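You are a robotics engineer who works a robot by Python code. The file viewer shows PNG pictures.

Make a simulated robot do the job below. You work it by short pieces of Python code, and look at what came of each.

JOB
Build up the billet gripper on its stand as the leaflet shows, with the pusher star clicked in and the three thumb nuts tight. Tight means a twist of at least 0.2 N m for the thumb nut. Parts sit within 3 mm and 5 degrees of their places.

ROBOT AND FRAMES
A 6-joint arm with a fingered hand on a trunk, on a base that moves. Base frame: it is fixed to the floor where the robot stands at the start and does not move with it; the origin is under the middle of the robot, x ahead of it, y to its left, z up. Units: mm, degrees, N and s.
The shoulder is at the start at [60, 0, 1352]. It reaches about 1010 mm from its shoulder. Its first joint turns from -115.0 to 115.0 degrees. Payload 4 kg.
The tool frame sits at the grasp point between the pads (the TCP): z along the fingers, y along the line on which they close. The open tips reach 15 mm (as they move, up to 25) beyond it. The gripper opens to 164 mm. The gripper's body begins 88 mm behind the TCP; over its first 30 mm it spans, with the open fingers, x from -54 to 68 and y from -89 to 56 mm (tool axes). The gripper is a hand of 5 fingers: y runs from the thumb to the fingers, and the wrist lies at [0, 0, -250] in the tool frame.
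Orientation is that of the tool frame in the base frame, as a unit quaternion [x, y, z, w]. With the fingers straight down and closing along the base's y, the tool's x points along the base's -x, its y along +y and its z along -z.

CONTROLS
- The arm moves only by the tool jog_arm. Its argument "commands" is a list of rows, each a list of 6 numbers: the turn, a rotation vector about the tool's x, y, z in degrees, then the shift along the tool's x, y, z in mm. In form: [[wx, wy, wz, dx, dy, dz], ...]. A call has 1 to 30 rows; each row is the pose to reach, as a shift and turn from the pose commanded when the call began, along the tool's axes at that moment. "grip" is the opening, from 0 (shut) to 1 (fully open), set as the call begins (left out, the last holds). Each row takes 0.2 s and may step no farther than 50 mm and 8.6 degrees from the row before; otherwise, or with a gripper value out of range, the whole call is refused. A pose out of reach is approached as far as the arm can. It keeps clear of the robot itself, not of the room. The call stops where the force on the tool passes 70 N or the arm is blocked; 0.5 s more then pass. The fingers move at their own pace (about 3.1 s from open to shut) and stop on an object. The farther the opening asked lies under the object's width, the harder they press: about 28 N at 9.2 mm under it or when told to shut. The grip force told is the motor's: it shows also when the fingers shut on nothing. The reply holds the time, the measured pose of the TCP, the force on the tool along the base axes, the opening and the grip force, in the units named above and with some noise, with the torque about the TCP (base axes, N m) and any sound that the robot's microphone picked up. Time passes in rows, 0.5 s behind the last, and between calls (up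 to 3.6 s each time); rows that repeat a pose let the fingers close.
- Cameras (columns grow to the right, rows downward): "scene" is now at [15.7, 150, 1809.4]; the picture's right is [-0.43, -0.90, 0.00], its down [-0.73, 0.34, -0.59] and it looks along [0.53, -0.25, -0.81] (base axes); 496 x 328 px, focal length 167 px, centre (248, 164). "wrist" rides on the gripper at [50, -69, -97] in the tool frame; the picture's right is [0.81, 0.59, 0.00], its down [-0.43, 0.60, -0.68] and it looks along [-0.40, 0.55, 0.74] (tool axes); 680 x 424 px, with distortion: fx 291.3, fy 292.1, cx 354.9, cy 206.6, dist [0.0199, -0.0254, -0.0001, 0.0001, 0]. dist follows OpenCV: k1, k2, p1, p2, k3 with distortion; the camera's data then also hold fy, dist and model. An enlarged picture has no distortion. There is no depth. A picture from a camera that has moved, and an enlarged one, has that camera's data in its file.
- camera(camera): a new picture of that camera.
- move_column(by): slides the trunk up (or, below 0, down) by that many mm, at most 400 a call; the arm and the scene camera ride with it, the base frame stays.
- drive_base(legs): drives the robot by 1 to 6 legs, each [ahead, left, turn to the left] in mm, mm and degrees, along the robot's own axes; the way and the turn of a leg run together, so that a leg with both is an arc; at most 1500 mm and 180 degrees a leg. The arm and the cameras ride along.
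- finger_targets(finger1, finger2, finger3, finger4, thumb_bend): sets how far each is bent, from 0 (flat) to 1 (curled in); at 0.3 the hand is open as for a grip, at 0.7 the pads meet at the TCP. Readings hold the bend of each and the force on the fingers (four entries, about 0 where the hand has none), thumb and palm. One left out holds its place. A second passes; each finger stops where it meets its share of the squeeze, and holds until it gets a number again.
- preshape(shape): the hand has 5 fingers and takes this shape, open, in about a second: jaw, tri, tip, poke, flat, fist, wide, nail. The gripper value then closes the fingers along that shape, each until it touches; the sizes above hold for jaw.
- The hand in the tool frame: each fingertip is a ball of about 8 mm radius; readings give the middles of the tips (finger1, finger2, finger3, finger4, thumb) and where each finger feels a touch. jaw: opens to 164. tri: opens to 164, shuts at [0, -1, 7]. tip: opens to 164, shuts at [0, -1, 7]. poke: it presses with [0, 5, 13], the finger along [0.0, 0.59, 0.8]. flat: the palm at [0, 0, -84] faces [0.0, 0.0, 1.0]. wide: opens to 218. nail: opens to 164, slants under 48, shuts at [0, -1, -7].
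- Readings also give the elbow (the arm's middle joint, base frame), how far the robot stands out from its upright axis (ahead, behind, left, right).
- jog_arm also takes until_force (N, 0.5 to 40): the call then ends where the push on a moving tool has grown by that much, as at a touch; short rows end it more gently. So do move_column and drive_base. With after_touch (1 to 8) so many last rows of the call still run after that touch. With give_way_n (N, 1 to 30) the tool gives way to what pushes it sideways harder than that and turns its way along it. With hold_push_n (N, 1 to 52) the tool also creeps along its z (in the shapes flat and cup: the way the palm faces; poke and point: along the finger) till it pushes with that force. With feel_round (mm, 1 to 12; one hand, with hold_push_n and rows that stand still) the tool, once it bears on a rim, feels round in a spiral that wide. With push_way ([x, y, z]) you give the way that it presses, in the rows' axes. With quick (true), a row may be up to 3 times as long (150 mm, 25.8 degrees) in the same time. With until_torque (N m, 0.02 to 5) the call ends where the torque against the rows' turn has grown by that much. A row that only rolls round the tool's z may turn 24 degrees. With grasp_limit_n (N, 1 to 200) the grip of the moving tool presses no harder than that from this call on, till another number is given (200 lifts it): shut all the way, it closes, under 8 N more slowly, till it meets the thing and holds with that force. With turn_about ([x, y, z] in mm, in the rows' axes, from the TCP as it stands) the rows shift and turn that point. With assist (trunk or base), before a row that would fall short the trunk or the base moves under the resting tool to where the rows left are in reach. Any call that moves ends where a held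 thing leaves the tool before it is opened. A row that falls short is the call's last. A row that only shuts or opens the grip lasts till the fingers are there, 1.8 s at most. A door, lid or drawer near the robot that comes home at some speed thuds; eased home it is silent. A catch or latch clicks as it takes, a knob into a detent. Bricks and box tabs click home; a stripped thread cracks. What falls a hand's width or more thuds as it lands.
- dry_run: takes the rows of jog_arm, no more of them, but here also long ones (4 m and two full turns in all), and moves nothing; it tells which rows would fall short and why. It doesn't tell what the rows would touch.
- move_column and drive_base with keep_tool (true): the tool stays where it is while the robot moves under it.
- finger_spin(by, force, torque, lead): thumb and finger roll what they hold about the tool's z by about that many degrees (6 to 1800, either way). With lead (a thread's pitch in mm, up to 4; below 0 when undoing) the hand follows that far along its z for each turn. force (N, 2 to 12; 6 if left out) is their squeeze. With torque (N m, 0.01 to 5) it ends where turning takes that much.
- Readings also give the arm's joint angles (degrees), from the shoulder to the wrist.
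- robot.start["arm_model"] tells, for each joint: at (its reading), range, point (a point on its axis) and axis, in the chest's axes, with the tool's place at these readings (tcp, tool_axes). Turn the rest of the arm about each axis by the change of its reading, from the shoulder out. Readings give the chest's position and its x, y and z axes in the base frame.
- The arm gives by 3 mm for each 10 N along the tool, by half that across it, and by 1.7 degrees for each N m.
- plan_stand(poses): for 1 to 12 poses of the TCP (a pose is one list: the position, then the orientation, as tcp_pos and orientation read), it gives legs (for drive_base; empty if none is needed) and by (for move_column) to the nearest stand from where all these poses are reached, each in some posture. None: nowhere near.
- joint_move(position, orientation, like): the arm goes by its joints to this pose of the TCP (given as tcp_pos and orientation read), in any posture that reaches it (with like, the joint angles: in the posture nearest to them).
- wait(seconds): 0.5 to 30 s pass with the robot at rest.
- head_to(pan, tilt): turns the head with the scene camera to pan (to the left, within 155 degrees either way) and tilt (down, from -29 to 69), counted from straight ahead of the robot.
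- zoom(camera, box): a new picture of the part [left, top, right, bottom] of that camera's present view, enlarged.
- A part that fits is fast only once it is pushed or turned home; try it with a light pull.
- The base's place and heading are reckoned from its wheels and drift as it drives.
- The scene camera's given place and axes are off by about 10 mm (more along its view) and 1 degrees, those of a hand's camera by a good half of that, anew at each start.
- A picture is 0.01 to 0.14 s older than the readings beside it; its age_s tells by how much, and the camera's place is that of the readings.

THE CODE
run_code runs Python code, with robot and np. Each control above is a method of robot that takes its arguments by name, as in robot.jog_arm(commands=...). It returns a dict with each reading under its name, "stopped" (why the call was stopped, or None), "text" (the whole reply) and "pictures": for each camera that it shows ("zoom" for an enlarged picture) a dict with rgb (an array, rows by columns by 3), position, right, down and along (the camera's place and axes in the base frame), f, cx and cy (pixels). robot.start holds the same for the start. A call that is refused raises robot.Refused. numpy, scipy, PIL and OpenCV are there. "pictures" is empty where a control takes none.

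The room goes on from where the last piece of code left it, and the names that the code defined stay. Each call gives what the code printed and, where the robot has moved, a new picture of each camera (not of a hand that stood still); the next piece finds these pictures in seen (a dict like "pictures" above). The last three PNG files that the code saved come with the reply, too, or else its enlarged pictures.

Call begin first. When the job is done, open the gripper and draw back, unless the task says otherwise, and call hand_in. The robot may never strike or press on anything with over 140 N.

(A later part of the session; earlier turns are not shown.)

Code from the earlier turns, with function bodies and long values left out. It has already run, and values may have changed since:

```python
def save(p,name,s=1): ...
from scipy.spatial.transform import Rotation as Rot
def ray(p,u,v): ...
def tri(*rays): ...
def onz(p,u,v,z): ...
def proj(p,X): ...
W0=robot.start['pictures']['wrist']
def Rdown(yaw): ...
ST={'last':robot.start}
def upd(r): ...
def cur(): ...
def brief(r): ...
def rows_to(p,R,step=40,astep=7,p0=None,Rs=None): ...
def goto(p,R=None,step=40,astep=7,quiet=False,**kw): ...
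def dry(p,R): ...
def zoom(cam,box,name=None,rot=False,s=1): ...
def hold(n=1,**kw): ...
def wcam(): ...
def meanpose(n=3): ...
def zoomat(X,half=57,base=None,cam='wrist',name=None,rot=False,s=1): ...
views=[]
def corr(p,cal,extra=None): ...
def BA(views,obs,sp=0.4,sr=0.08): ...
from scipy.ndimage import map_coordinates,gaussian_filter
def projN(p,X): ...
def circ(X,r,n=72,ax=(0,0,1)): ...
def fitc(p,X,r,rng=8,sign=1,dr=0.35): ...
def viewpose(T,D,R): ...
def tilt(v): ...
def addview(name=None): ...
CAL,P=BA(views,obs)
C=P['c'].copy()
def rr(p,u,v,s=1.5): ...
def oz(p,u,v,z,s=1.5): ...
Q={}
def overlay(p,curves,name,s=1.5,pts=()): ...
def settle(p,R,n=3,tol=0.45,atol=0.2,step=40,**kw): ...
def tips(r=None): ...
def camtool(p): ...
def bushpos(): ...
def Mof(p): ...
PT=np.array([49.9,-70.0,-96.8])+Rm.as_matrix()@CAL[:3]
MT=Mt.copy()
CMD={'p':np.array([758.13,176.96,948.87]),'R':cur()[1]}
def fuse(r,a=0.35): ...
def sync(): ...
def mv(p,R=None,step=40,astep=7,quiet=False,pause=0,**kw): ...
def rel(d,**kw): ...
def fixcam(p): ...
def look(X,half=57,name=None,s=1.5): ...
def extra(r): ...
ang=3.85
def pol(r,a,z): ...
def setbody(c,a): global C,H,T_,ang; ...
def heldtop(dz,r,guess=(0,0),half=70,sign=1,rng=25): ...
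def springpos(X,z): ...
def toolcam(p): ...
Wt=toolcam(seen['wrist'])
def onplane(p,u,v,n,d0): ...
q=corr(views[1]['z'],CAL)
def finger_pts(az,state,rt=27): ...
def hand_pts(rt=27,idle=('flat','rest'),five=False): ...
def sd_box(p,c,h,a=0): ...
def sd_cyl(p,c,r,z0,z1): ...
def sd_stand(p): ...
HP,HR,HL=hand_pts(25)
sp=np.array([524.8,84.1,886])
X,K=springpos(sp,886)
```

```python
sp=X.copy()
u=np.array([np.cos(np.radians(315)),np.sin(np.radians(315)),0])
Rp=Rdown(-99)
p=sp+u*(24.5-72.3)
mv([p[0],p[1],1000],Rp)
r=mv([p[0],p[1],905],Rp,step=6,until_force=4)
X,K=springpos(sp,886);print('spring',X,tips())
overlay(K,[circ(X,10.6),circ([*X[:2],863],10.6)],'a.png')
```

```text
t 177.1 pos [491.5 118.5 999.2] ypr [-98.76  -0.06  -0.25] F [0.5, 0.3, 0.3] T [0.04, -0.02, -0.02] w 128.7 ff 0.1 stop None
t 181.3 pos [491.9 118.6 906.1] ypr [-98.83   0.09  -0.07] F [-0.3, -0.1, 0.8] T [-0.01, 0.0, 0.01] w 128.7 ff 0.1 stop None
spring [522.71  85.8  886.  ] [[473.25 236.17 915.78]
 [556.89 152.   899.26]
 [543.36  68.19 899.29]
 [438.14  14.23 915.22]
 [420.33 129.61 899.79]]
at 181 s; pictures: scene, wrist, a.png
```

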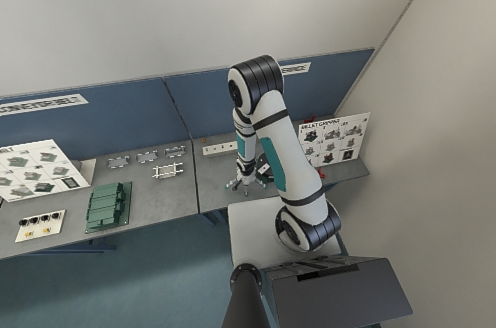

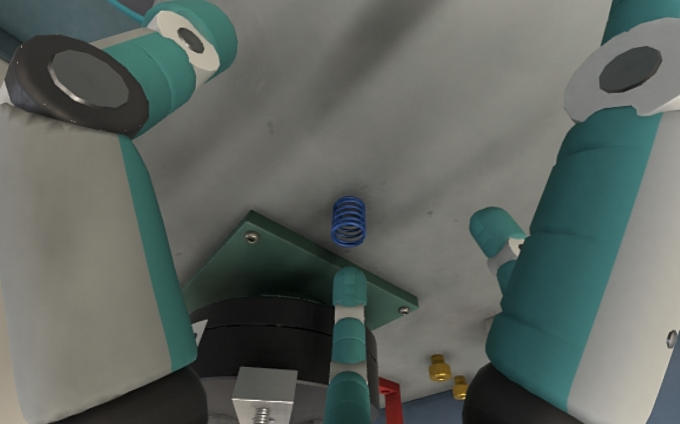

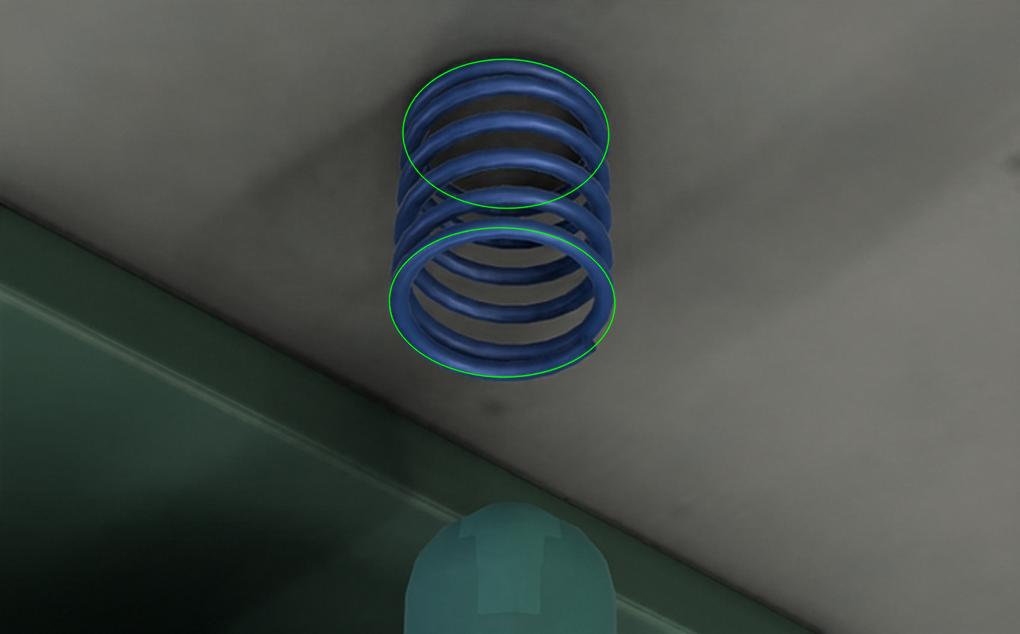

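```python
r=rel([0,0,-20],step=4,until_force=3)
r=rel([0,0,-14],step=1,until_force=2.5); extra(r); print(tips())
r=rel([0,0,2.5],pause=1); extra(r)
r=rel(-u*25,step=2); extra(r)
X,K=springpos(sp-u*19,886);print('spring',X,tips()[2])
overlay(K,[circ(X,10.6),circ([*X[:2],863],10.6)],'a.png')
```

```text
t 182.9 pos [491.6 119.2 884.8] ypr [-98.76   0.09  -0.07] F [1.0, 0.0, 0.6] T [0.0, 0.01, -0.02] w 128.7 ff 0.0 stop None
t 186.1 pos [491.7 119.7 874.9] ypr [-98.76  -0.07  -0.09] F [-0.1, -0.7, 0.8] T [-0.03, 0.0, -0.01] w 128.7 ff 0.0 stop stopped in row 14: the force on the tool changed by as much as was asked; the commanded pose now lies on the row's line, as far along as the tool got
['finger forces: [0.1, 0.3, 0.0, 0.0, 0.1, 0.0]', 'fingertips: [[113.3, -36.5, -9.8], [43.0, 59.1, 6.7], [-43.2, 58.8, 7.1], [-111.4, -37.1, -8.9], [-0.1, -72.4, 6.4]]', "stopped in row 14: the force on the tool changed by as much as was asked; the commanded pose now lies on the row's line, as far along as the tool got"]
[[472.87 237.25 884.5 ]
 [556.67 153.19 868.23]
 [543.24  68.04 867.95]
 [438.06  15.26 883.89]
 [420.14 130.62 868.39]]
t 186.9 pos [491.  118.2 877.7] ypr [-98.76   0.09  -0.07] F [0.0, 0.5, 0.3] T [-0.02, 0.0, -0.01] w 128.8 ff 0.0 stop None
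['finger forces: [0.0, 0.0, 0.0, 0.0, 0.1, 0.0]', 'fingertips: [[113.3, -36.5, -9.8], [43.0, 59.1, 6.7], [-43.2, 58.8, 7.1], [-111.4, -37.1, -8.9], [-0.1, -72.4, 6.4]]']
t 189.8 pos [473.6 136.3 876.1] ypr [-98.76  -0.07  -0.09] F [-0.3, 0.3, -0.7] T [-0.01, 0.07, 0.03] w 128.8 ff 0.0 stop None
['finger forces: [0.0, 0.0, 0.0, 0.0, 0.1, 0.0]', 'fingertips: [[113.3, -36.5, -9.8], [43.0, 59.1, 6.7], [-43.2, 58.8, 7.1], [-111.4, -37.1, -8.9], [-0.1, -72.4, 6.4]]']
spring [507.76 100.53 886.  ] [525.14  84.64 869.15]
at 190 s; pictures: scene, wrist, a.png
```

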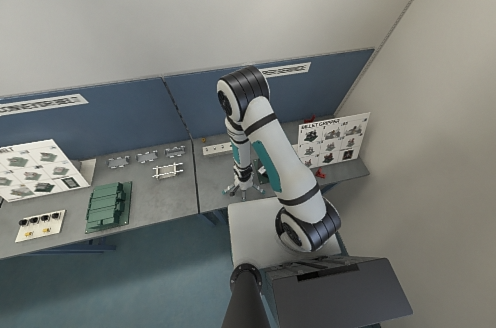

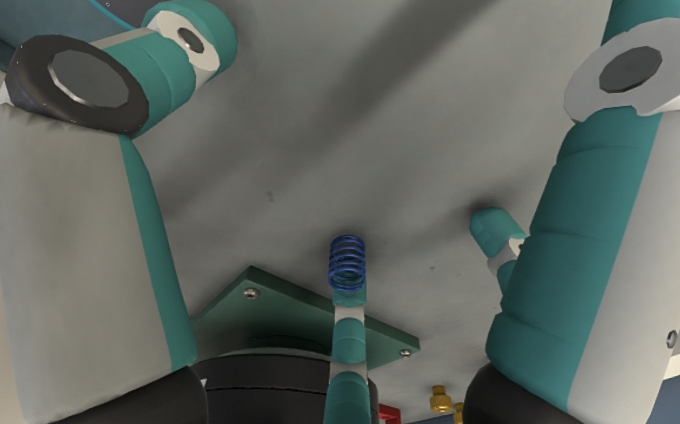

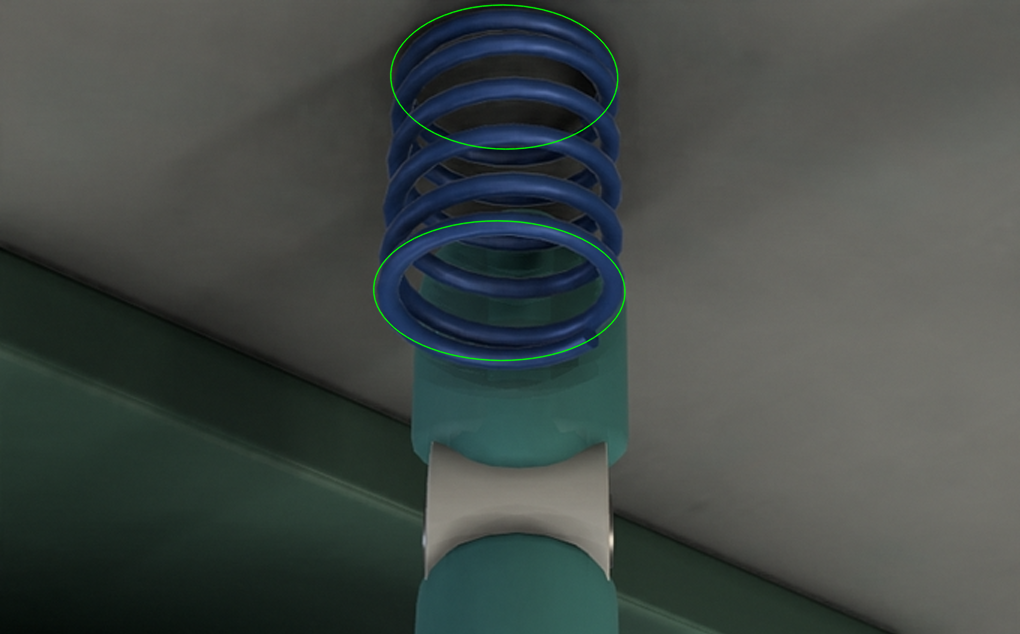

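```python
r=rel(-u*35+np.array([-0.7,-0.7,0]),step=2)
r=rel(u*8,step=2)
r=rel([0,0,45],step=6)
X,K=springpos(X-u*35,886);print('spring',X)
overlay(K,[circ(X,10.6),circ([*X[:2],863],10.6)],'a.png')
sp=X
```

```text
t 193.6 pos [449.  159.8 878.4] ypr [-98.76  -0.07  -0.09] F [-0.5, 0.5, 0.1] T [0.02, 0.02, 0.0] w 128.8 ff 0.1 stop None
t 194.7 pos [456.3 154.5 880.1] ypr [-98.76   0.09  -0.07] F [0.4, 0.4, 0.2] T [0.02, -0.01, -0.01] w 128.8 ff 0.1 stop None
t 196.7 pos [455.8 155.6 922.8] ypr [-98.92  -0.07  -0.09] F [0.2, -0.3, -0.4] T [-0.02, 0.0, -0.01] w 128.8 ff 0.1 stop None
spring [482.95 119.29 886.  ]
at 197 s; pictures: scene, wrist, a.png
```

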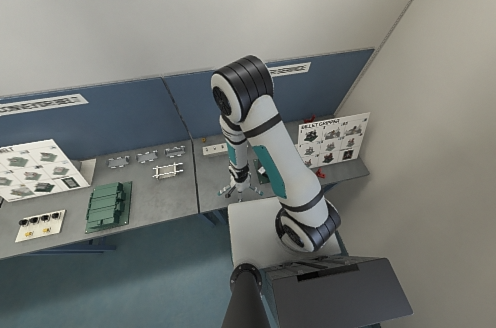

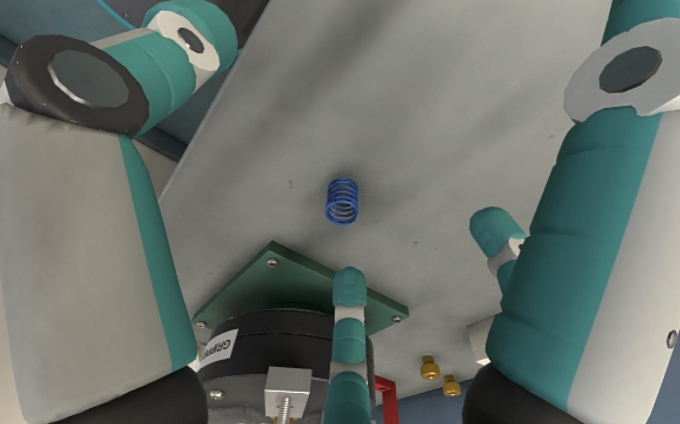

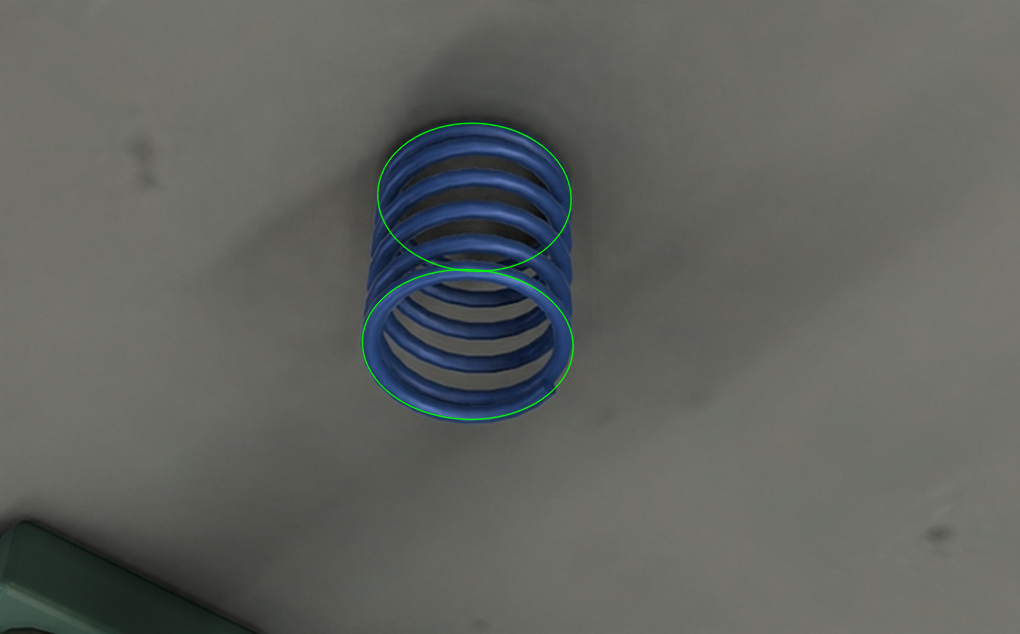

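```python
def clear(p,R,rt=27,sd=None,**kw):
    HP,HR,HL=hand_pts(rt,**kw);Wp=np.array(p)+R.apply(HP);d=(sd or sd_stand)(Wp)-HR
    return round(float(d.min()),1),HL[d.argmin()]
for yaw in (-99,-120,-140): print(yaw,clear([sp[0],sp[1],885],Rdown(yaw)))
mv([CMD['p'][0],CMD['p'][1],940])
hold(4,grip=38/164)
mv([sp[0],sp[1],925],Rdown(-120),step=15,pause=1)
X,K=springpos(sp,886);print('spring',X,X-CMD['p'])
if np.linalg.norm(X-sp)<4:
    mv([X[0],X[1],908],step=6)
    mv([X[0],X[1],884],step=4,until_force=3)
    X,K=springpos(sp,886);print('spring',X,X-CMD['p'])
overlay(K,[circ(X,10.6),circ([*X[:2],863],10.6)],'a.png')
```

```text
-99 (20.8, 'f3')
-120 (17.1, 'f3')
-140 (23.7, 'f3')
t 197.3 pos [455.4 155.1 941.4] ypr [-98.76   0.01  -0.16] F [-0.6, 0.2, 0.5] T [0.02, 0.04, -0.01] w 128.8 ff 0.1 stop None
t 202.0 pos [481.3 119.8 924.9] ypr [-119.9     0.16    0.04] F [-0.1, 0.4, 0.1] T [-0.05, -0.03, -0.03] w 38.5 ff 0.2 stop None
spring [482.77 120.02 886.  ] [  0.31   0.58 -38.97]
t 203.0 pos [483.2 120.4 909. ] ypr [-119.84    0.14   -0.21] F [-0.3, 0.1, -0.4] T [0.01, 0.02, 0.02] w 38.5 ff 0.0 stop None
t 204.9 pos [483.4 118.2 883.3] ypr [-119.84    0.1    -0.06] F [0.4, 0.3, 0.2] T [0.01, -0.01, 0.02] w 38.5 ff 0.1 stop None
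spring [482.88 120.49 886.  ] [-0.08  1.01  2.21]
at 205 s; pictures: scene, wrist, a.png
```

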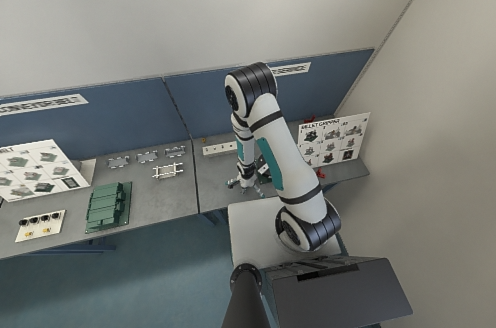

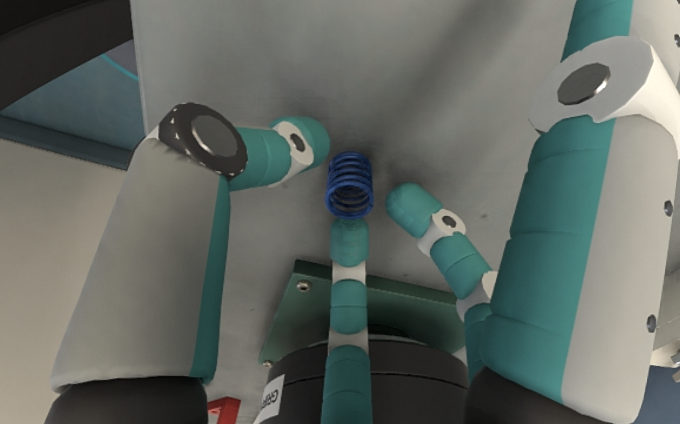

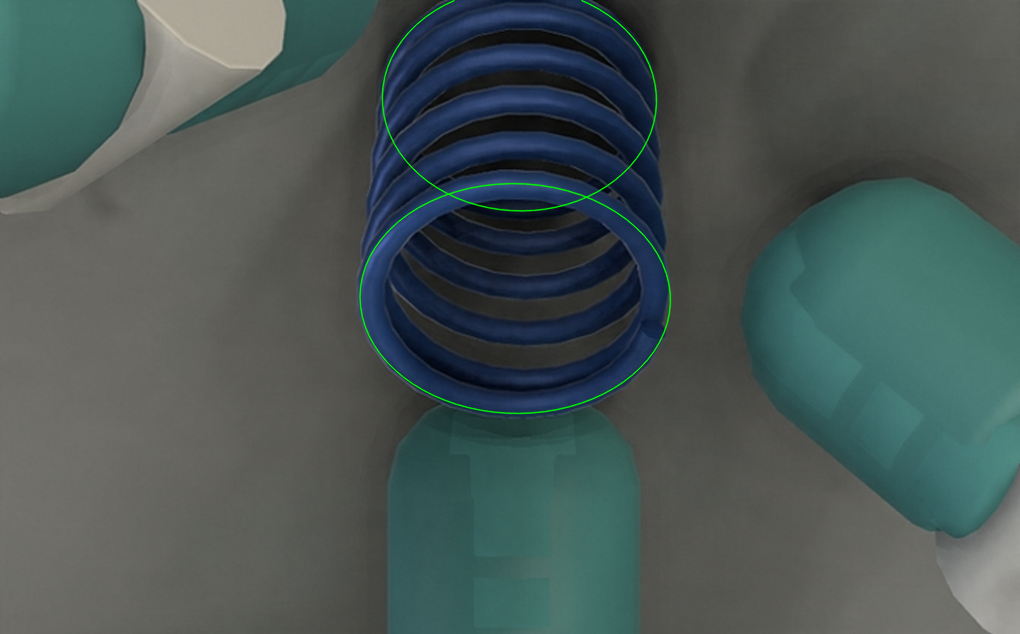

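```python
r=hold(6,grip=0,grasp_limit_n=6); brief(r); extra(r)
r=rel([0,0,30],step=6); extra(r)
c=CMD['p']
K=look(c+[0,0,-10],90)
overlay(K,[circ(c+[0,0,2.2],10.6),circ(c+[0,0,-21],10.6)],'a.png')
```

```text
t 207.4 pos [483.2 118.3 883.3] ypr [-119.84    0.1    -0.06] F [-1.3, 0.7, -0.2] T [-0.02, 0.0, -0.02] w 18.0 ff 4.9 stop None
['mean force: [-0.04, 0.01, 0.31]', 'finger forces: [0.0, 2.8, 2.2, 0.0, 4.2, 0.0]', 'fingertips: [[99.6, -32.1, -0.4], [8.8, 12.7, 6.7], [-10.1, 12.4, 6.3], [-96.4, -31.6, 1.8], [0.7, -17.7, 6.7]]', 'touch: [-, [6.2, 7.3, 7.1], [-6.7, 7.7, 5.4], -, [-0.6, -11.0, 5.8]]']
t 209.0 pos [483.1 119.  913.6] ypr [-119.84    0.1    -0.06] F [0.5, -0.3, 0.5] T [0.0, 0.02, -0.03] w 17.9 ff 3.9 stop None
['finger forces: [0.0, 2.7, 2.2, 0.0, 4.3, 0.1]', 'fingertips: [[99.6, -32.1, -0.4], [8.8, 12.7, 6.7], [-10.1, 12.4, 6.3], [-95.0, -31.4, 2.4], [0.7, -17.7, 6.7]]', 'touch: [-, [6.0, 6.6, 6.6], [-7.0, 7.7, 6.2], -, [0.0, -10.9, 5.6]]']
at 209 s; pictures: scene, wrist, a.png
```

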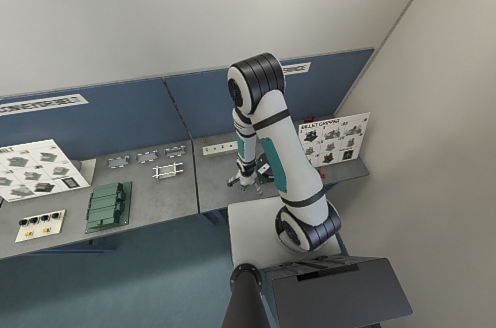

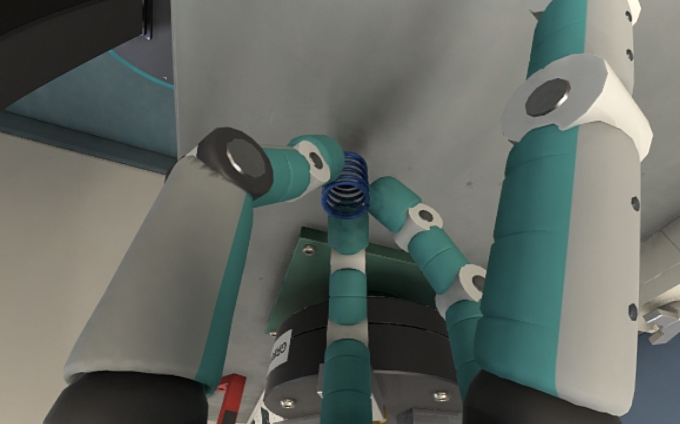

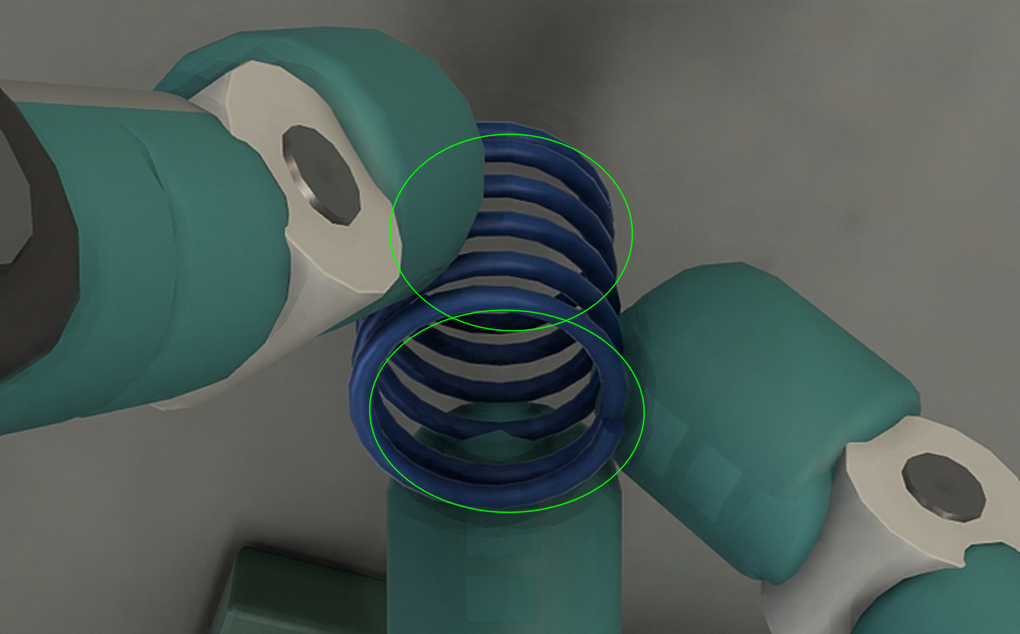

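```python
mv([CMD['p'][0],CMD['p'][1],1030],step=20)
mv([C[0],C[1],1030],Rdown(-140),step=25)
mv([C[0],C[1],1018],step=6,pause=1)
c=CMD['p']
Xs,K=springpos(c+[0,0,2.2],c[2]+2.2);os_=Xs-c;print(os_)
bt=C+[0,0,20.4]
K=look(c+[0,0,-25],90);uv,s=fitc(K,bt,5.6,25);Xb=onz(K,*uv,bt[2]);print(Xb,s,Xb-c)
overlay(K,[circ(Xs,10.6),circ(Xs+[0,0,-23],10.6),circ(Xb,8),circ(Xb-[0,0,12.4],13)],'a.png')
```

```text
t 210.7 pos [ 481.6  118.1 1027.9] ypr [-119.84    0.     -0.  ] F [-0.3, -0.5, 0.5] T [0.0, 0.04, 0.03] w 18.0 ff 4.8 stop None
t 212.8 pos [ 570.   -44.3 1032.9] ypr [-140.23    0.22    0.28] F [-0.4, 0.5, -0.6] T [0.0, -0.01, -0.04] w 17.9 ff 4.4 stop None
t 214.0 pos [ 570.5  -41.8 1017.6] ypr [-140.01    0.08    0.22] F [-0.5, 0.5, -1.1] T [0.0, -0.01, -0.01] w 17.8 ff 7.0 stop None
[-1.28  0.75  2.2 ]
[570.62 -39.53 970.2 ] 0.8976881400601605 [  0.23   2.68 -47.68]
at 214 s; pictures: scene, wrist, a.png
```

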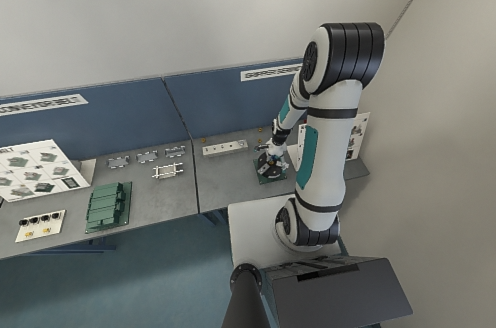

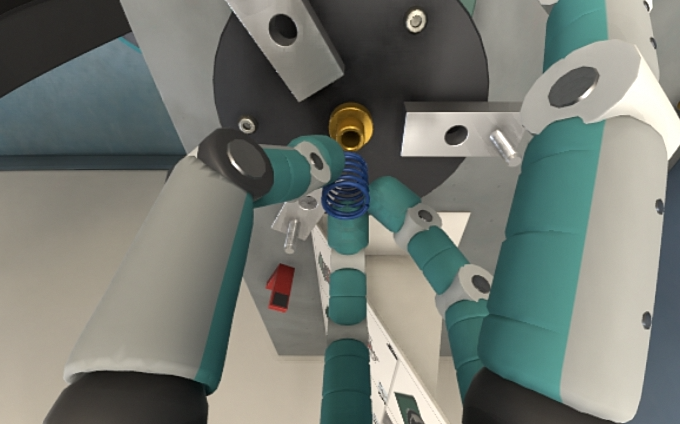

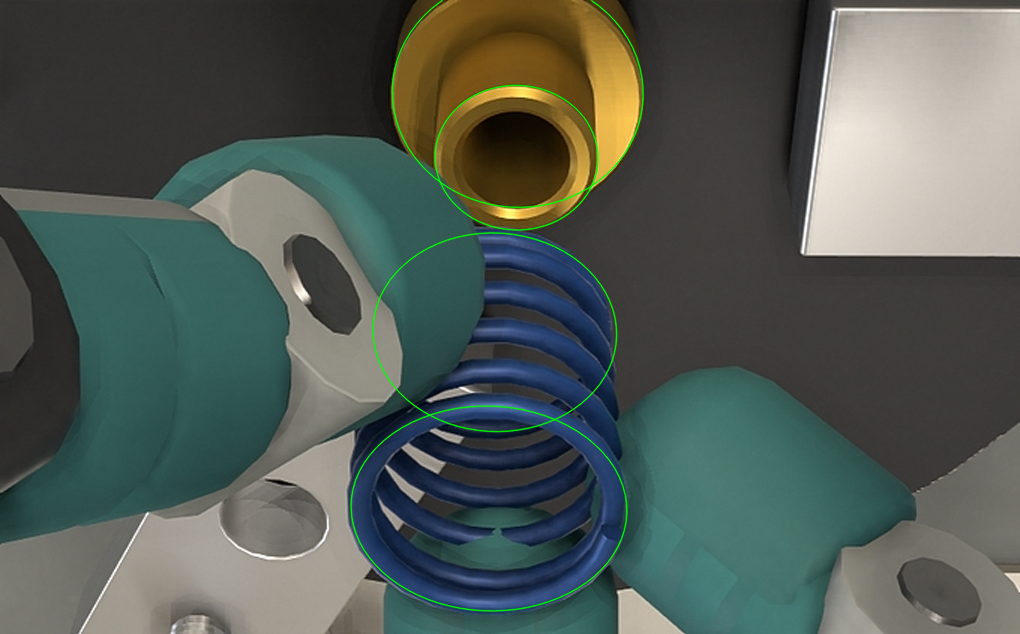

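```python
def locate(feats,rng=14,thr=0.55,half=60,verbose=True):
    """feats: list of (X,r,sign); returns translation of the whole set"""
    rays=[]
    b=fixcam(dict(W0))
    for X,r_,sg in feats:
        u,v=proj(b,X)
        if not(10<u<670 and 10<v<414): continue
        K=look(X,half); uv,s=fitc(K,X,r_,int(rng*170/half/1.5),sign=sg)
        if verbose: print('   ',X,round(s,2),onz(K,*uv,X[2])-X)
        if s>thr:
            o,d=ray(K,*uv); rays.append((o-X,d))
    if len(rays)<2: return None
    return tri(*rays)
t=locate([(H['A'],6.3,1),(H['B'],6.3,1),(H['C'],6.3,1),(bt,5.6,1)]);print(t)
```

```text
[630.41 -38.34 964.  ] 0.94 [0.64 1.74 0.  ]
    [536.82   7.62 964.  ] 0.98 [-0.06  1.89  0.  ]
    [543.82 -96.42 964.  ] 0.56 [0.25 1.46 0.  ]
    [570.35 -42.38 970.2 ] 0.9 [0.34 2.85 0.  ]
(array([0.28, 2.33, 0.61]), [0.2, 0.4, 0.2, 0.8])
at 214 s; pictures: 389_zoom.png, 390_zoom.png, 391_zoom.png
```

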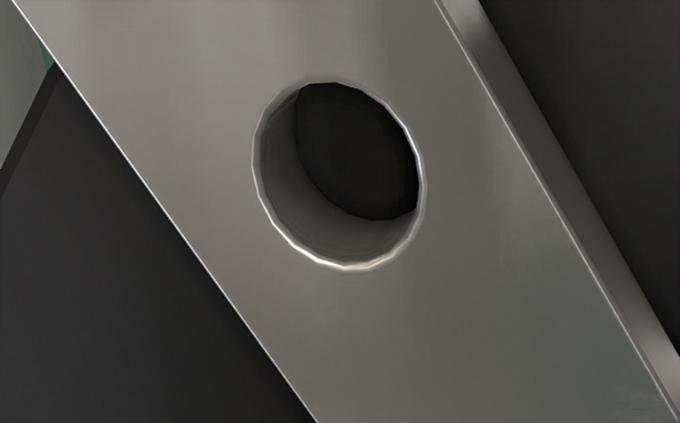

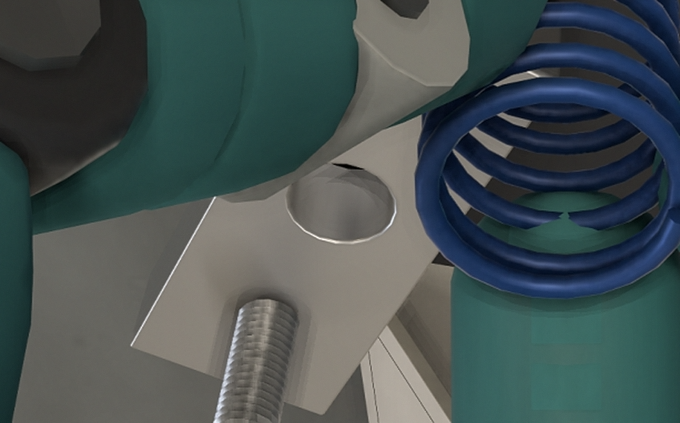

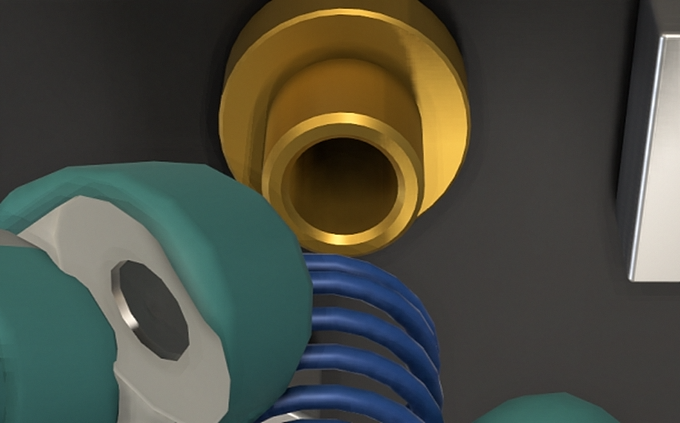

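```python
mv([571.9,-40.9,995],step=5,pause=1)
c=CMD['p']
t=locate([(H['A'],6.3,1),(H['B'],6.3,1),(H['C'],6.3,1)]);print(t)
Xs,K=springpos(c+[0,0,2.2],c[2]+2.2);os_=Xs-c;print(os_, 'err',C+t[0]-Xs)
K=look(c+[0,0,-18],80)
overlay(K,[circ(Xs+[0,0,-23],10.6),circ(bt+t[0],8),circ(bt+t[0]-[0,0,12.4],13)],'a.png')
```

```text
t 215.3 pos [571.5 -39.8 995.1] ypr [-140.01    0.19    0.18] F [0.0, 0.0, 0.0] T [-0.02, 0.01, 0.01] w 17.1 ff 6.0 stop None
    [630.41 -38.34 964.  ] 0.91 [0.57 1.07 0.  ]
    [536.82   7.62 964.  ] 0.98 [-0.21  1.24  0.  ]
    [543.82 -96.42 964.  ] 0.79 [0.12 0.62 0.  ]
(array([0.16, 1.55, 0.86]), [0.1, 0.2, 0.1])
[-1.18  0.89  2.2 ] err [ -0.09  -1.15 -46.57]
at 215 s; pictures: scene, wrist, a.png
```

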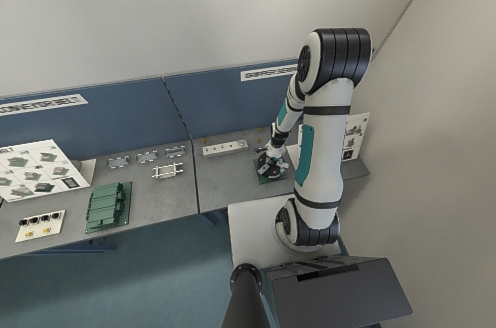

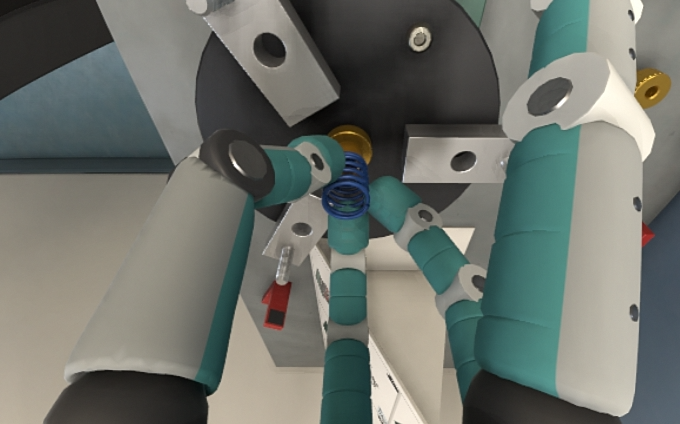

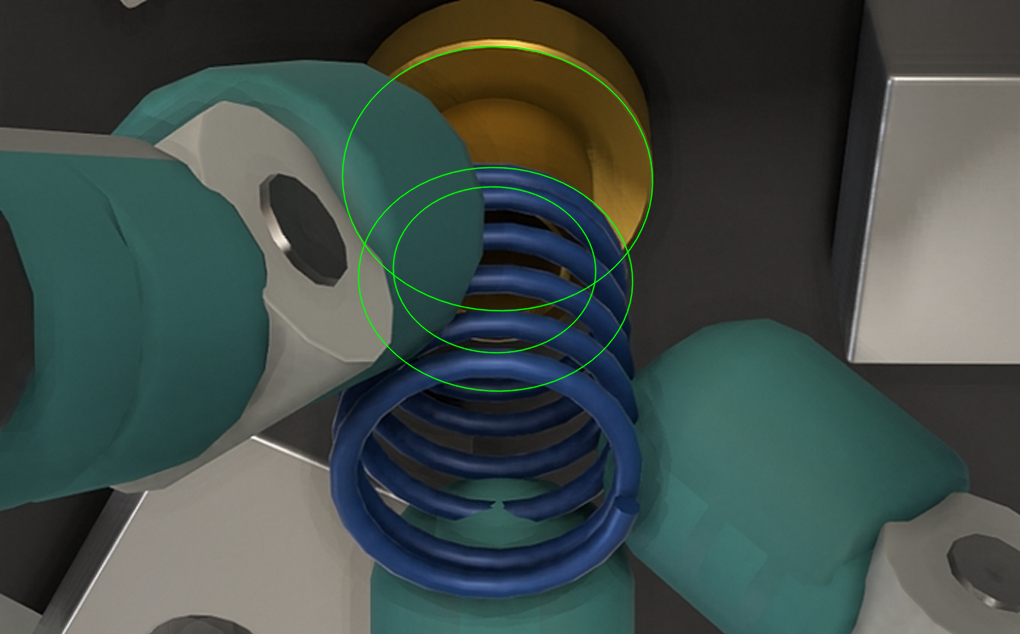

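```python
rel([-0.1,-0.6,0],pause=1)
r=rel([0,0,-15.5],step=1,until_force=2.5); extra(r)
c=CMD['p']
K=look(c+[0,0,-12],80,'a.png')
```

```text
t 215.8 pos [571.2 -40.2 994.3] ypr [-140.01    0.08    0.22] F [0.0, 0.3, 0.3] T [-0.05, -0.01, -0.01] w 17.1 ff 5.4 stop None
t 219.7 pos [572.1 -40.1 980.9] ypr [-140.01    0.04    0.11] F [-0.5, 0.4, 1.1] T [0.01, -0.02, 0.01] w 17.1 ff 6.3 stop stopped in row 16: the force on the tool changed by as much as was asked; the commanded pose now lies on the row's line, as far along as the tool got
['finger forces: [0.0, 4.1, 2.6, 0.0, 6.1, 0.0]', 'fingertips: [[99.0, -32.0, 0.9], [9.4, 12.6, 7.0], [-9.6, 12.5, 6.6], [-89.0, -28.6, 5.1], [0.7, -17.7, 6.7]]', 'touch: [-, [5.6, 6.6, 7.0], [-6.7, 7.6, 5.6], -, [-0.3, -11.4, 5.9]]', "stopped in row 16: the force on the tool changed by as much as was asked; the commanded pose now lies on the row's line, as far along as the tool got"]
at 220 s; pictures: scene, wrist, a.png
```

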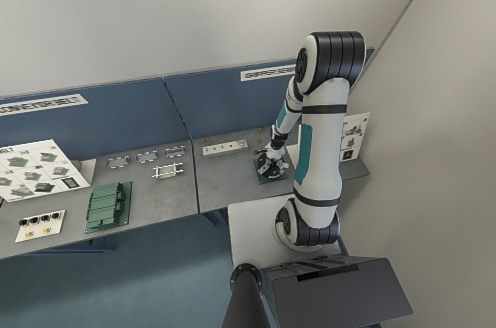

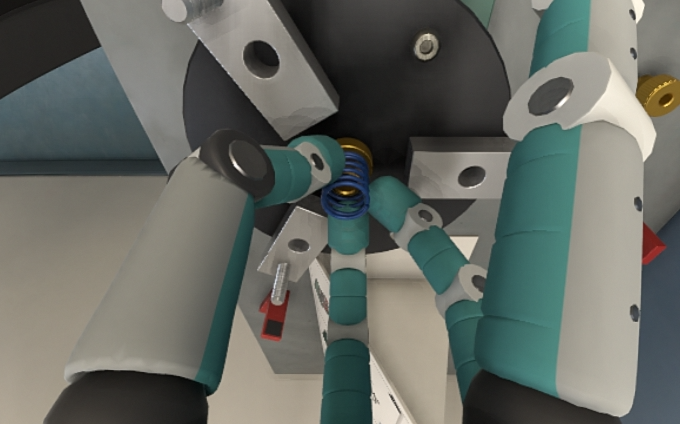

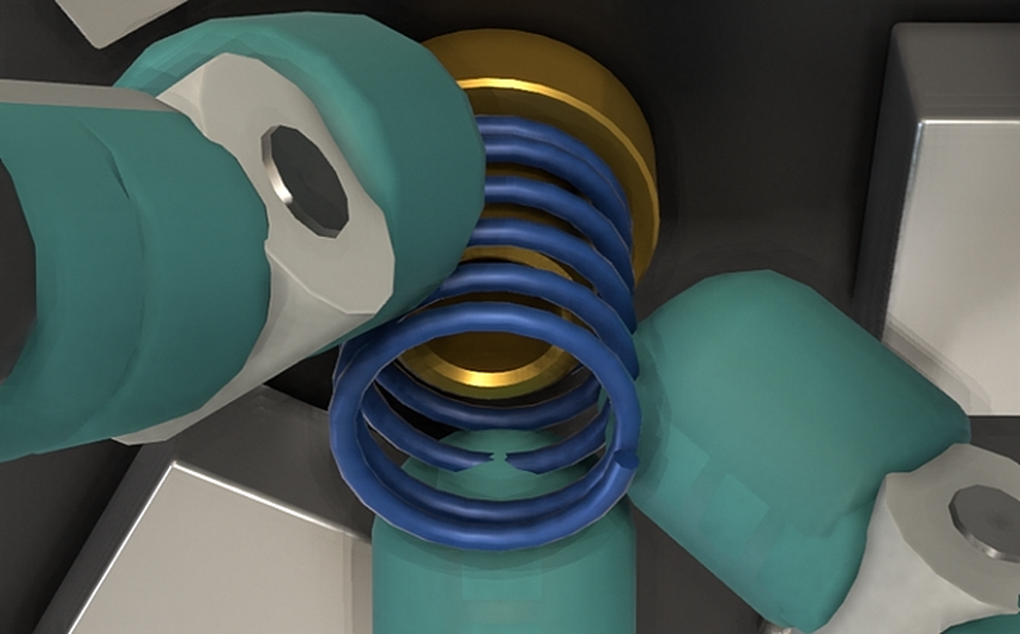

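```python
r=hold(4,grip=32/164); brief(r)
rel([0,0,28],step=6)
hold(2,grip=48/164)
rel([0,10,25])
K=look(C+[0,0,20],80,'a.png')
mv([700,80,1030],Rdown(-26))
st=Q['star']+[-1,1.5,0]
mv([st[0],st[1],955],Rdown(-26),step=20,pause=1)
K=look(st,130)
uv,s=fitc(K,st,13.3,25,sign=0);X=onz(K,*uv,st[2]);print(X,s,X-CMD['p'])
def starcurves(X,a0=63.8):
    cs=[circ(X,13.5)]
    for i in range(3):
        R=Rot.from_euler('z',a0+120*i,degrees=True)
        cs.append(X+R.apply([[12,-5.5,0],[34.3,-5.5,0],[34.3,5.5,0],[12,5.5,0]]))
    return cs
overlay(K,starcurves(X),'b.png')
```

```text
t 221.9 pos [572.  -40.1 980.7] ypr [-140.01    0.08    0.22] F [0.6, -0.3, 0.0] T [0.01, -0.01, -0.01] w 30.9 ff 0.0 stop None
t 223.4 pos [ 570.3  -41.4 1011.1] ypr [-140.01    0.04    0.11] F [0.6, 0.0, 0.0] T [-0.01, -0.04, 0.0] w 30.9 ff 0.1 stop None
t 225.0 pos [ 568.   -30.  1035.4] ypr [-140.01    0.04    0.11] F [-0.2, -0.1, -0.9] T [0.01, 0.01, 0.01] w 46.7 ff 0.1 stop None
t 228.9 pos [ 700.5   80.4 1030.1] ypr [-26.13   0.22   0.05] F [0.3, 0.5, 0.1] T [-0.01, 0.0, -0.04] w 46.7 ff 0.1 stop None
t 230.7 pos [764.1 104.5 955. ] ypr [-26.24   0.14  -0.09] F [-0.6, 0.2, -0.4] T [-0.03, 0.0, -0.01] w 46.8 ff 0.0 stop None
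[759.72 108.3  912.22] 0.4264162654947738 [ -2.8    3.31 -42.78]
at 231 s; pictures: scene, wrist, a.png, b.png
```

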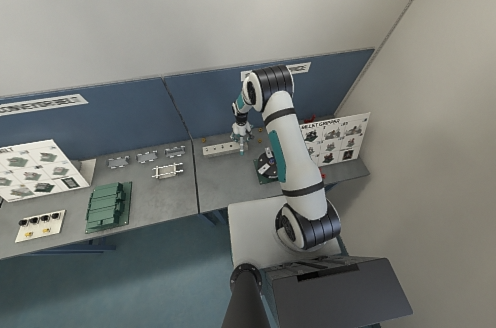

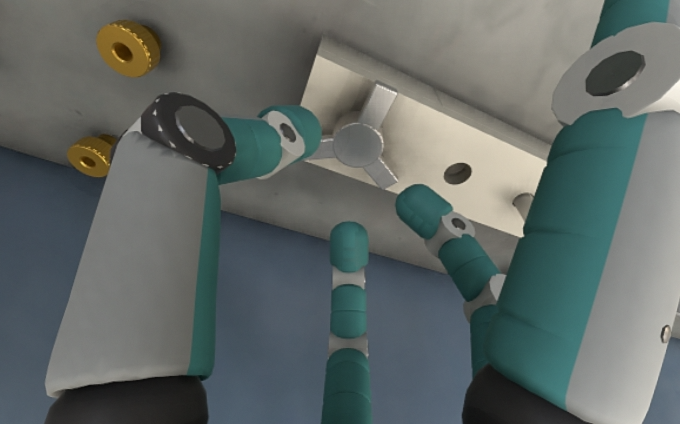

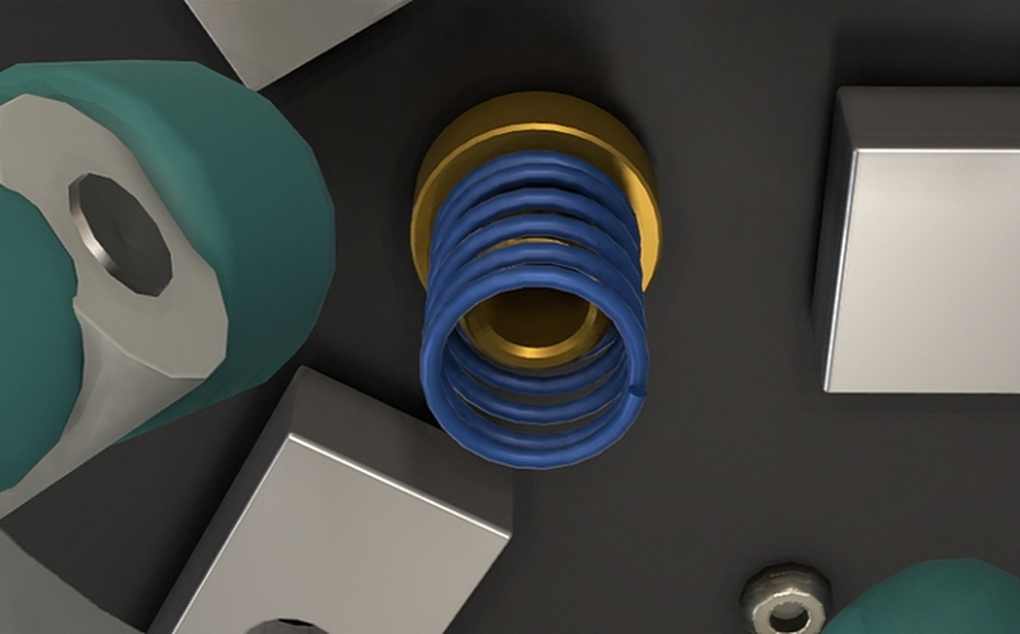

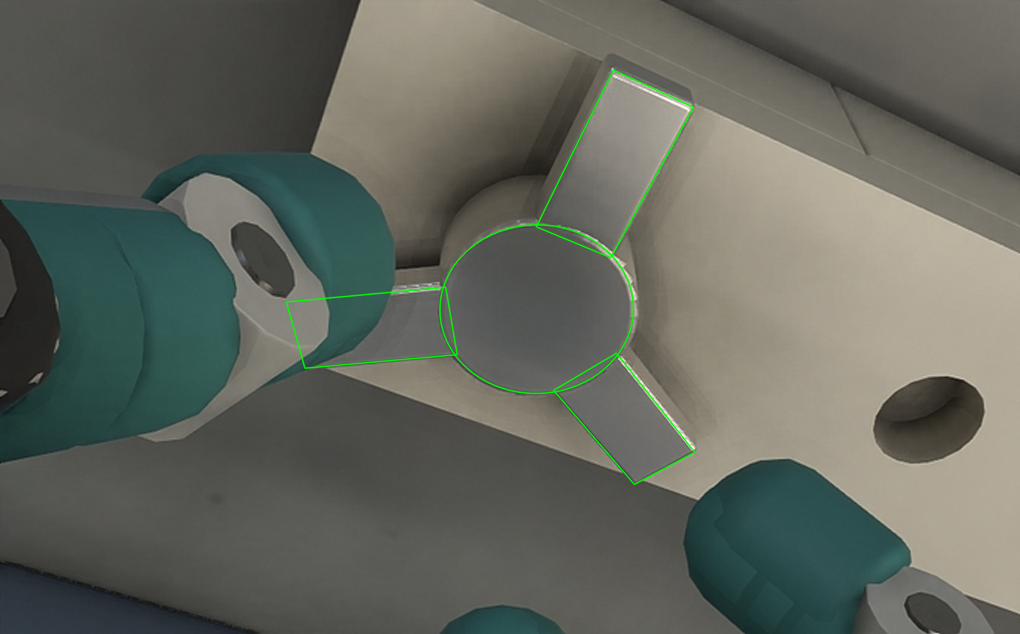

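```python
mv([X[0],X[1],932],step=8,pause=1)
def starpos(X,half=130):
    K=look(X,half)
    g=gaussian_filter(np.log(K['rgb'].astype(float).mean(2)+15),0.8)
    uv,s=fitc(K,X,13.3,20,sign=0);X=onz(K,*uv,X[2]);return X,s,K
X,s,K=starpos(X);print(X,s,X-CMD['p'])
overlay(K,starcurves(X),'a.png',pts=tips())
```

```text
t 231.6 pos [763.2 107.9 930.9] ypr [-26.24   0.14  -0.09] F [-0.6, -0.2, 0.0] T [0.0, 0.03, -0.01] w 46.8 ff 0.1 stop None
[760.3  107.8  912.22] 0.39522720718942517 [ -0.47  -0.38 -19.45]
at 232 s; pictures: scene, wrist, a.png
```

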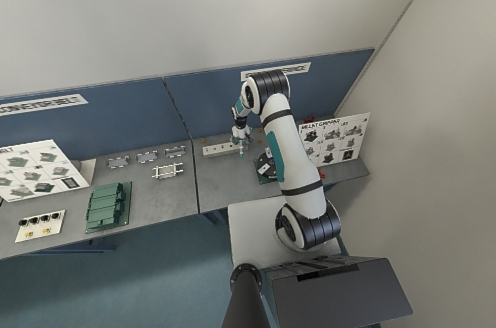

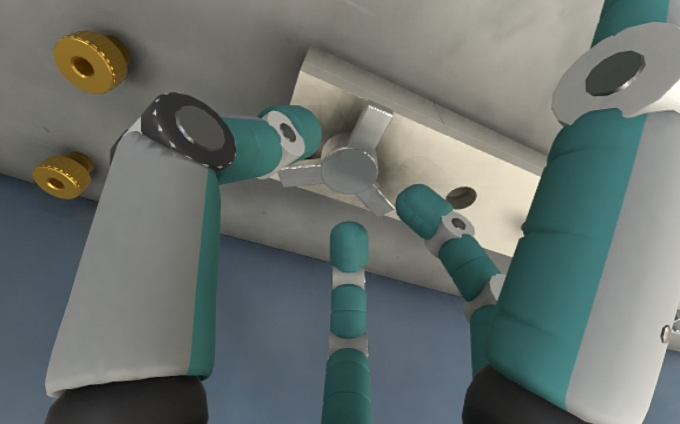

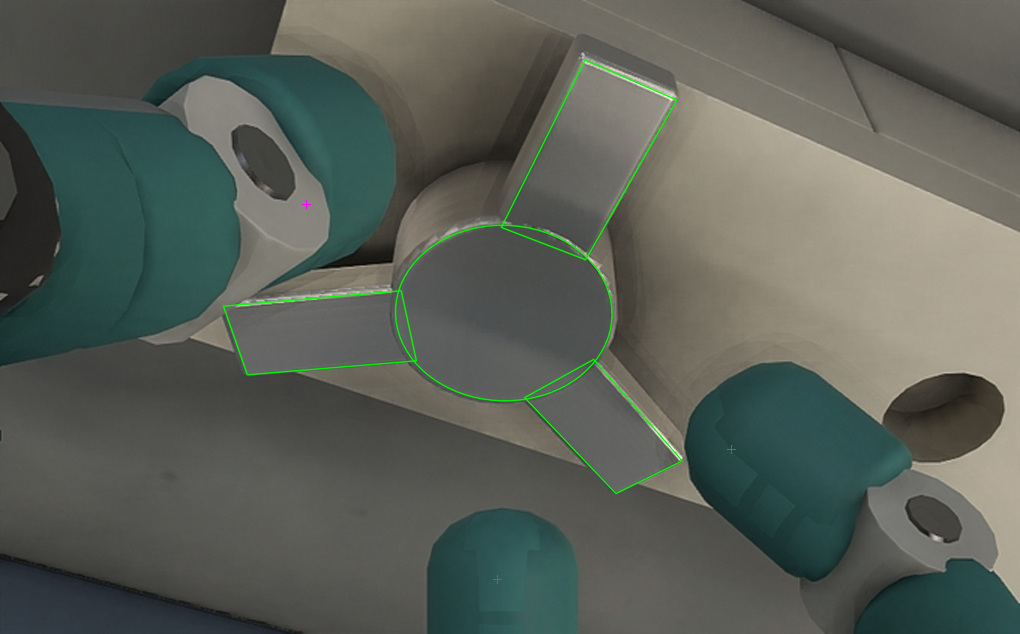

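```python
r=mv([X[0],X[1],909],step=1.5,until_force=2.5); extra(r)
r=rel([0,0,1.5],pause=1)
X,s,K=starpos(X);print(X,s,X-CMD['p'])
overlay(K,starcurves(X),'a.png',pts=tips())
if np.linalg.norm((X-CMD['p'])[:2])<2 and CMD['p'][2]<916:
    r=hold(6,grip=0,grasp_limit_n=12); brief(r); extra(r)
    K=look(X,130); overlay(K,starcurves(X),'b.png',pts=tips())
```

```text
t 234.7 pos [758.7 107.6 916.7] ypr [-26.24   0.14  -0.09] F [-0.4, -1.0, 0.4] T [0.0, 0.02, -0.02] w 47.5 ff 0.1 stop stopped in row 13: the force on the tool changed by as much as was asked; the commanded pose now lies on the row's line, as far along as the tool got
['finger forces: [0.0, 0.2, 0.0, 0.0, 0.0, 0.0]', 'fingertips: [[112.8, -37.3, -10.2], [18.7, 25.7, 6.9], [-18.8, 26.1, 5.7], [-106.3, -34.8, -5.0], [-0.1, -31.9, 7.3]]', "stopped in row 13: the force on the tool changed by as much as was asked; the commanded pose now lies on the row's line, as far along as the tool got"]
t 235.1 pos [759.2 106.5 916.7] ypr [-26.24   0.14  -0.09] F [0.0, -0.2, 0.4] T [0.01, 0.0, -0.03] w 47.5 ff 0.1 stop None
[761.52 108.7  912.22] 0.42506409669600226 [ 2.67  1.43 -5.53]
at 235 s; pictures: scene, wrist, a.png
```

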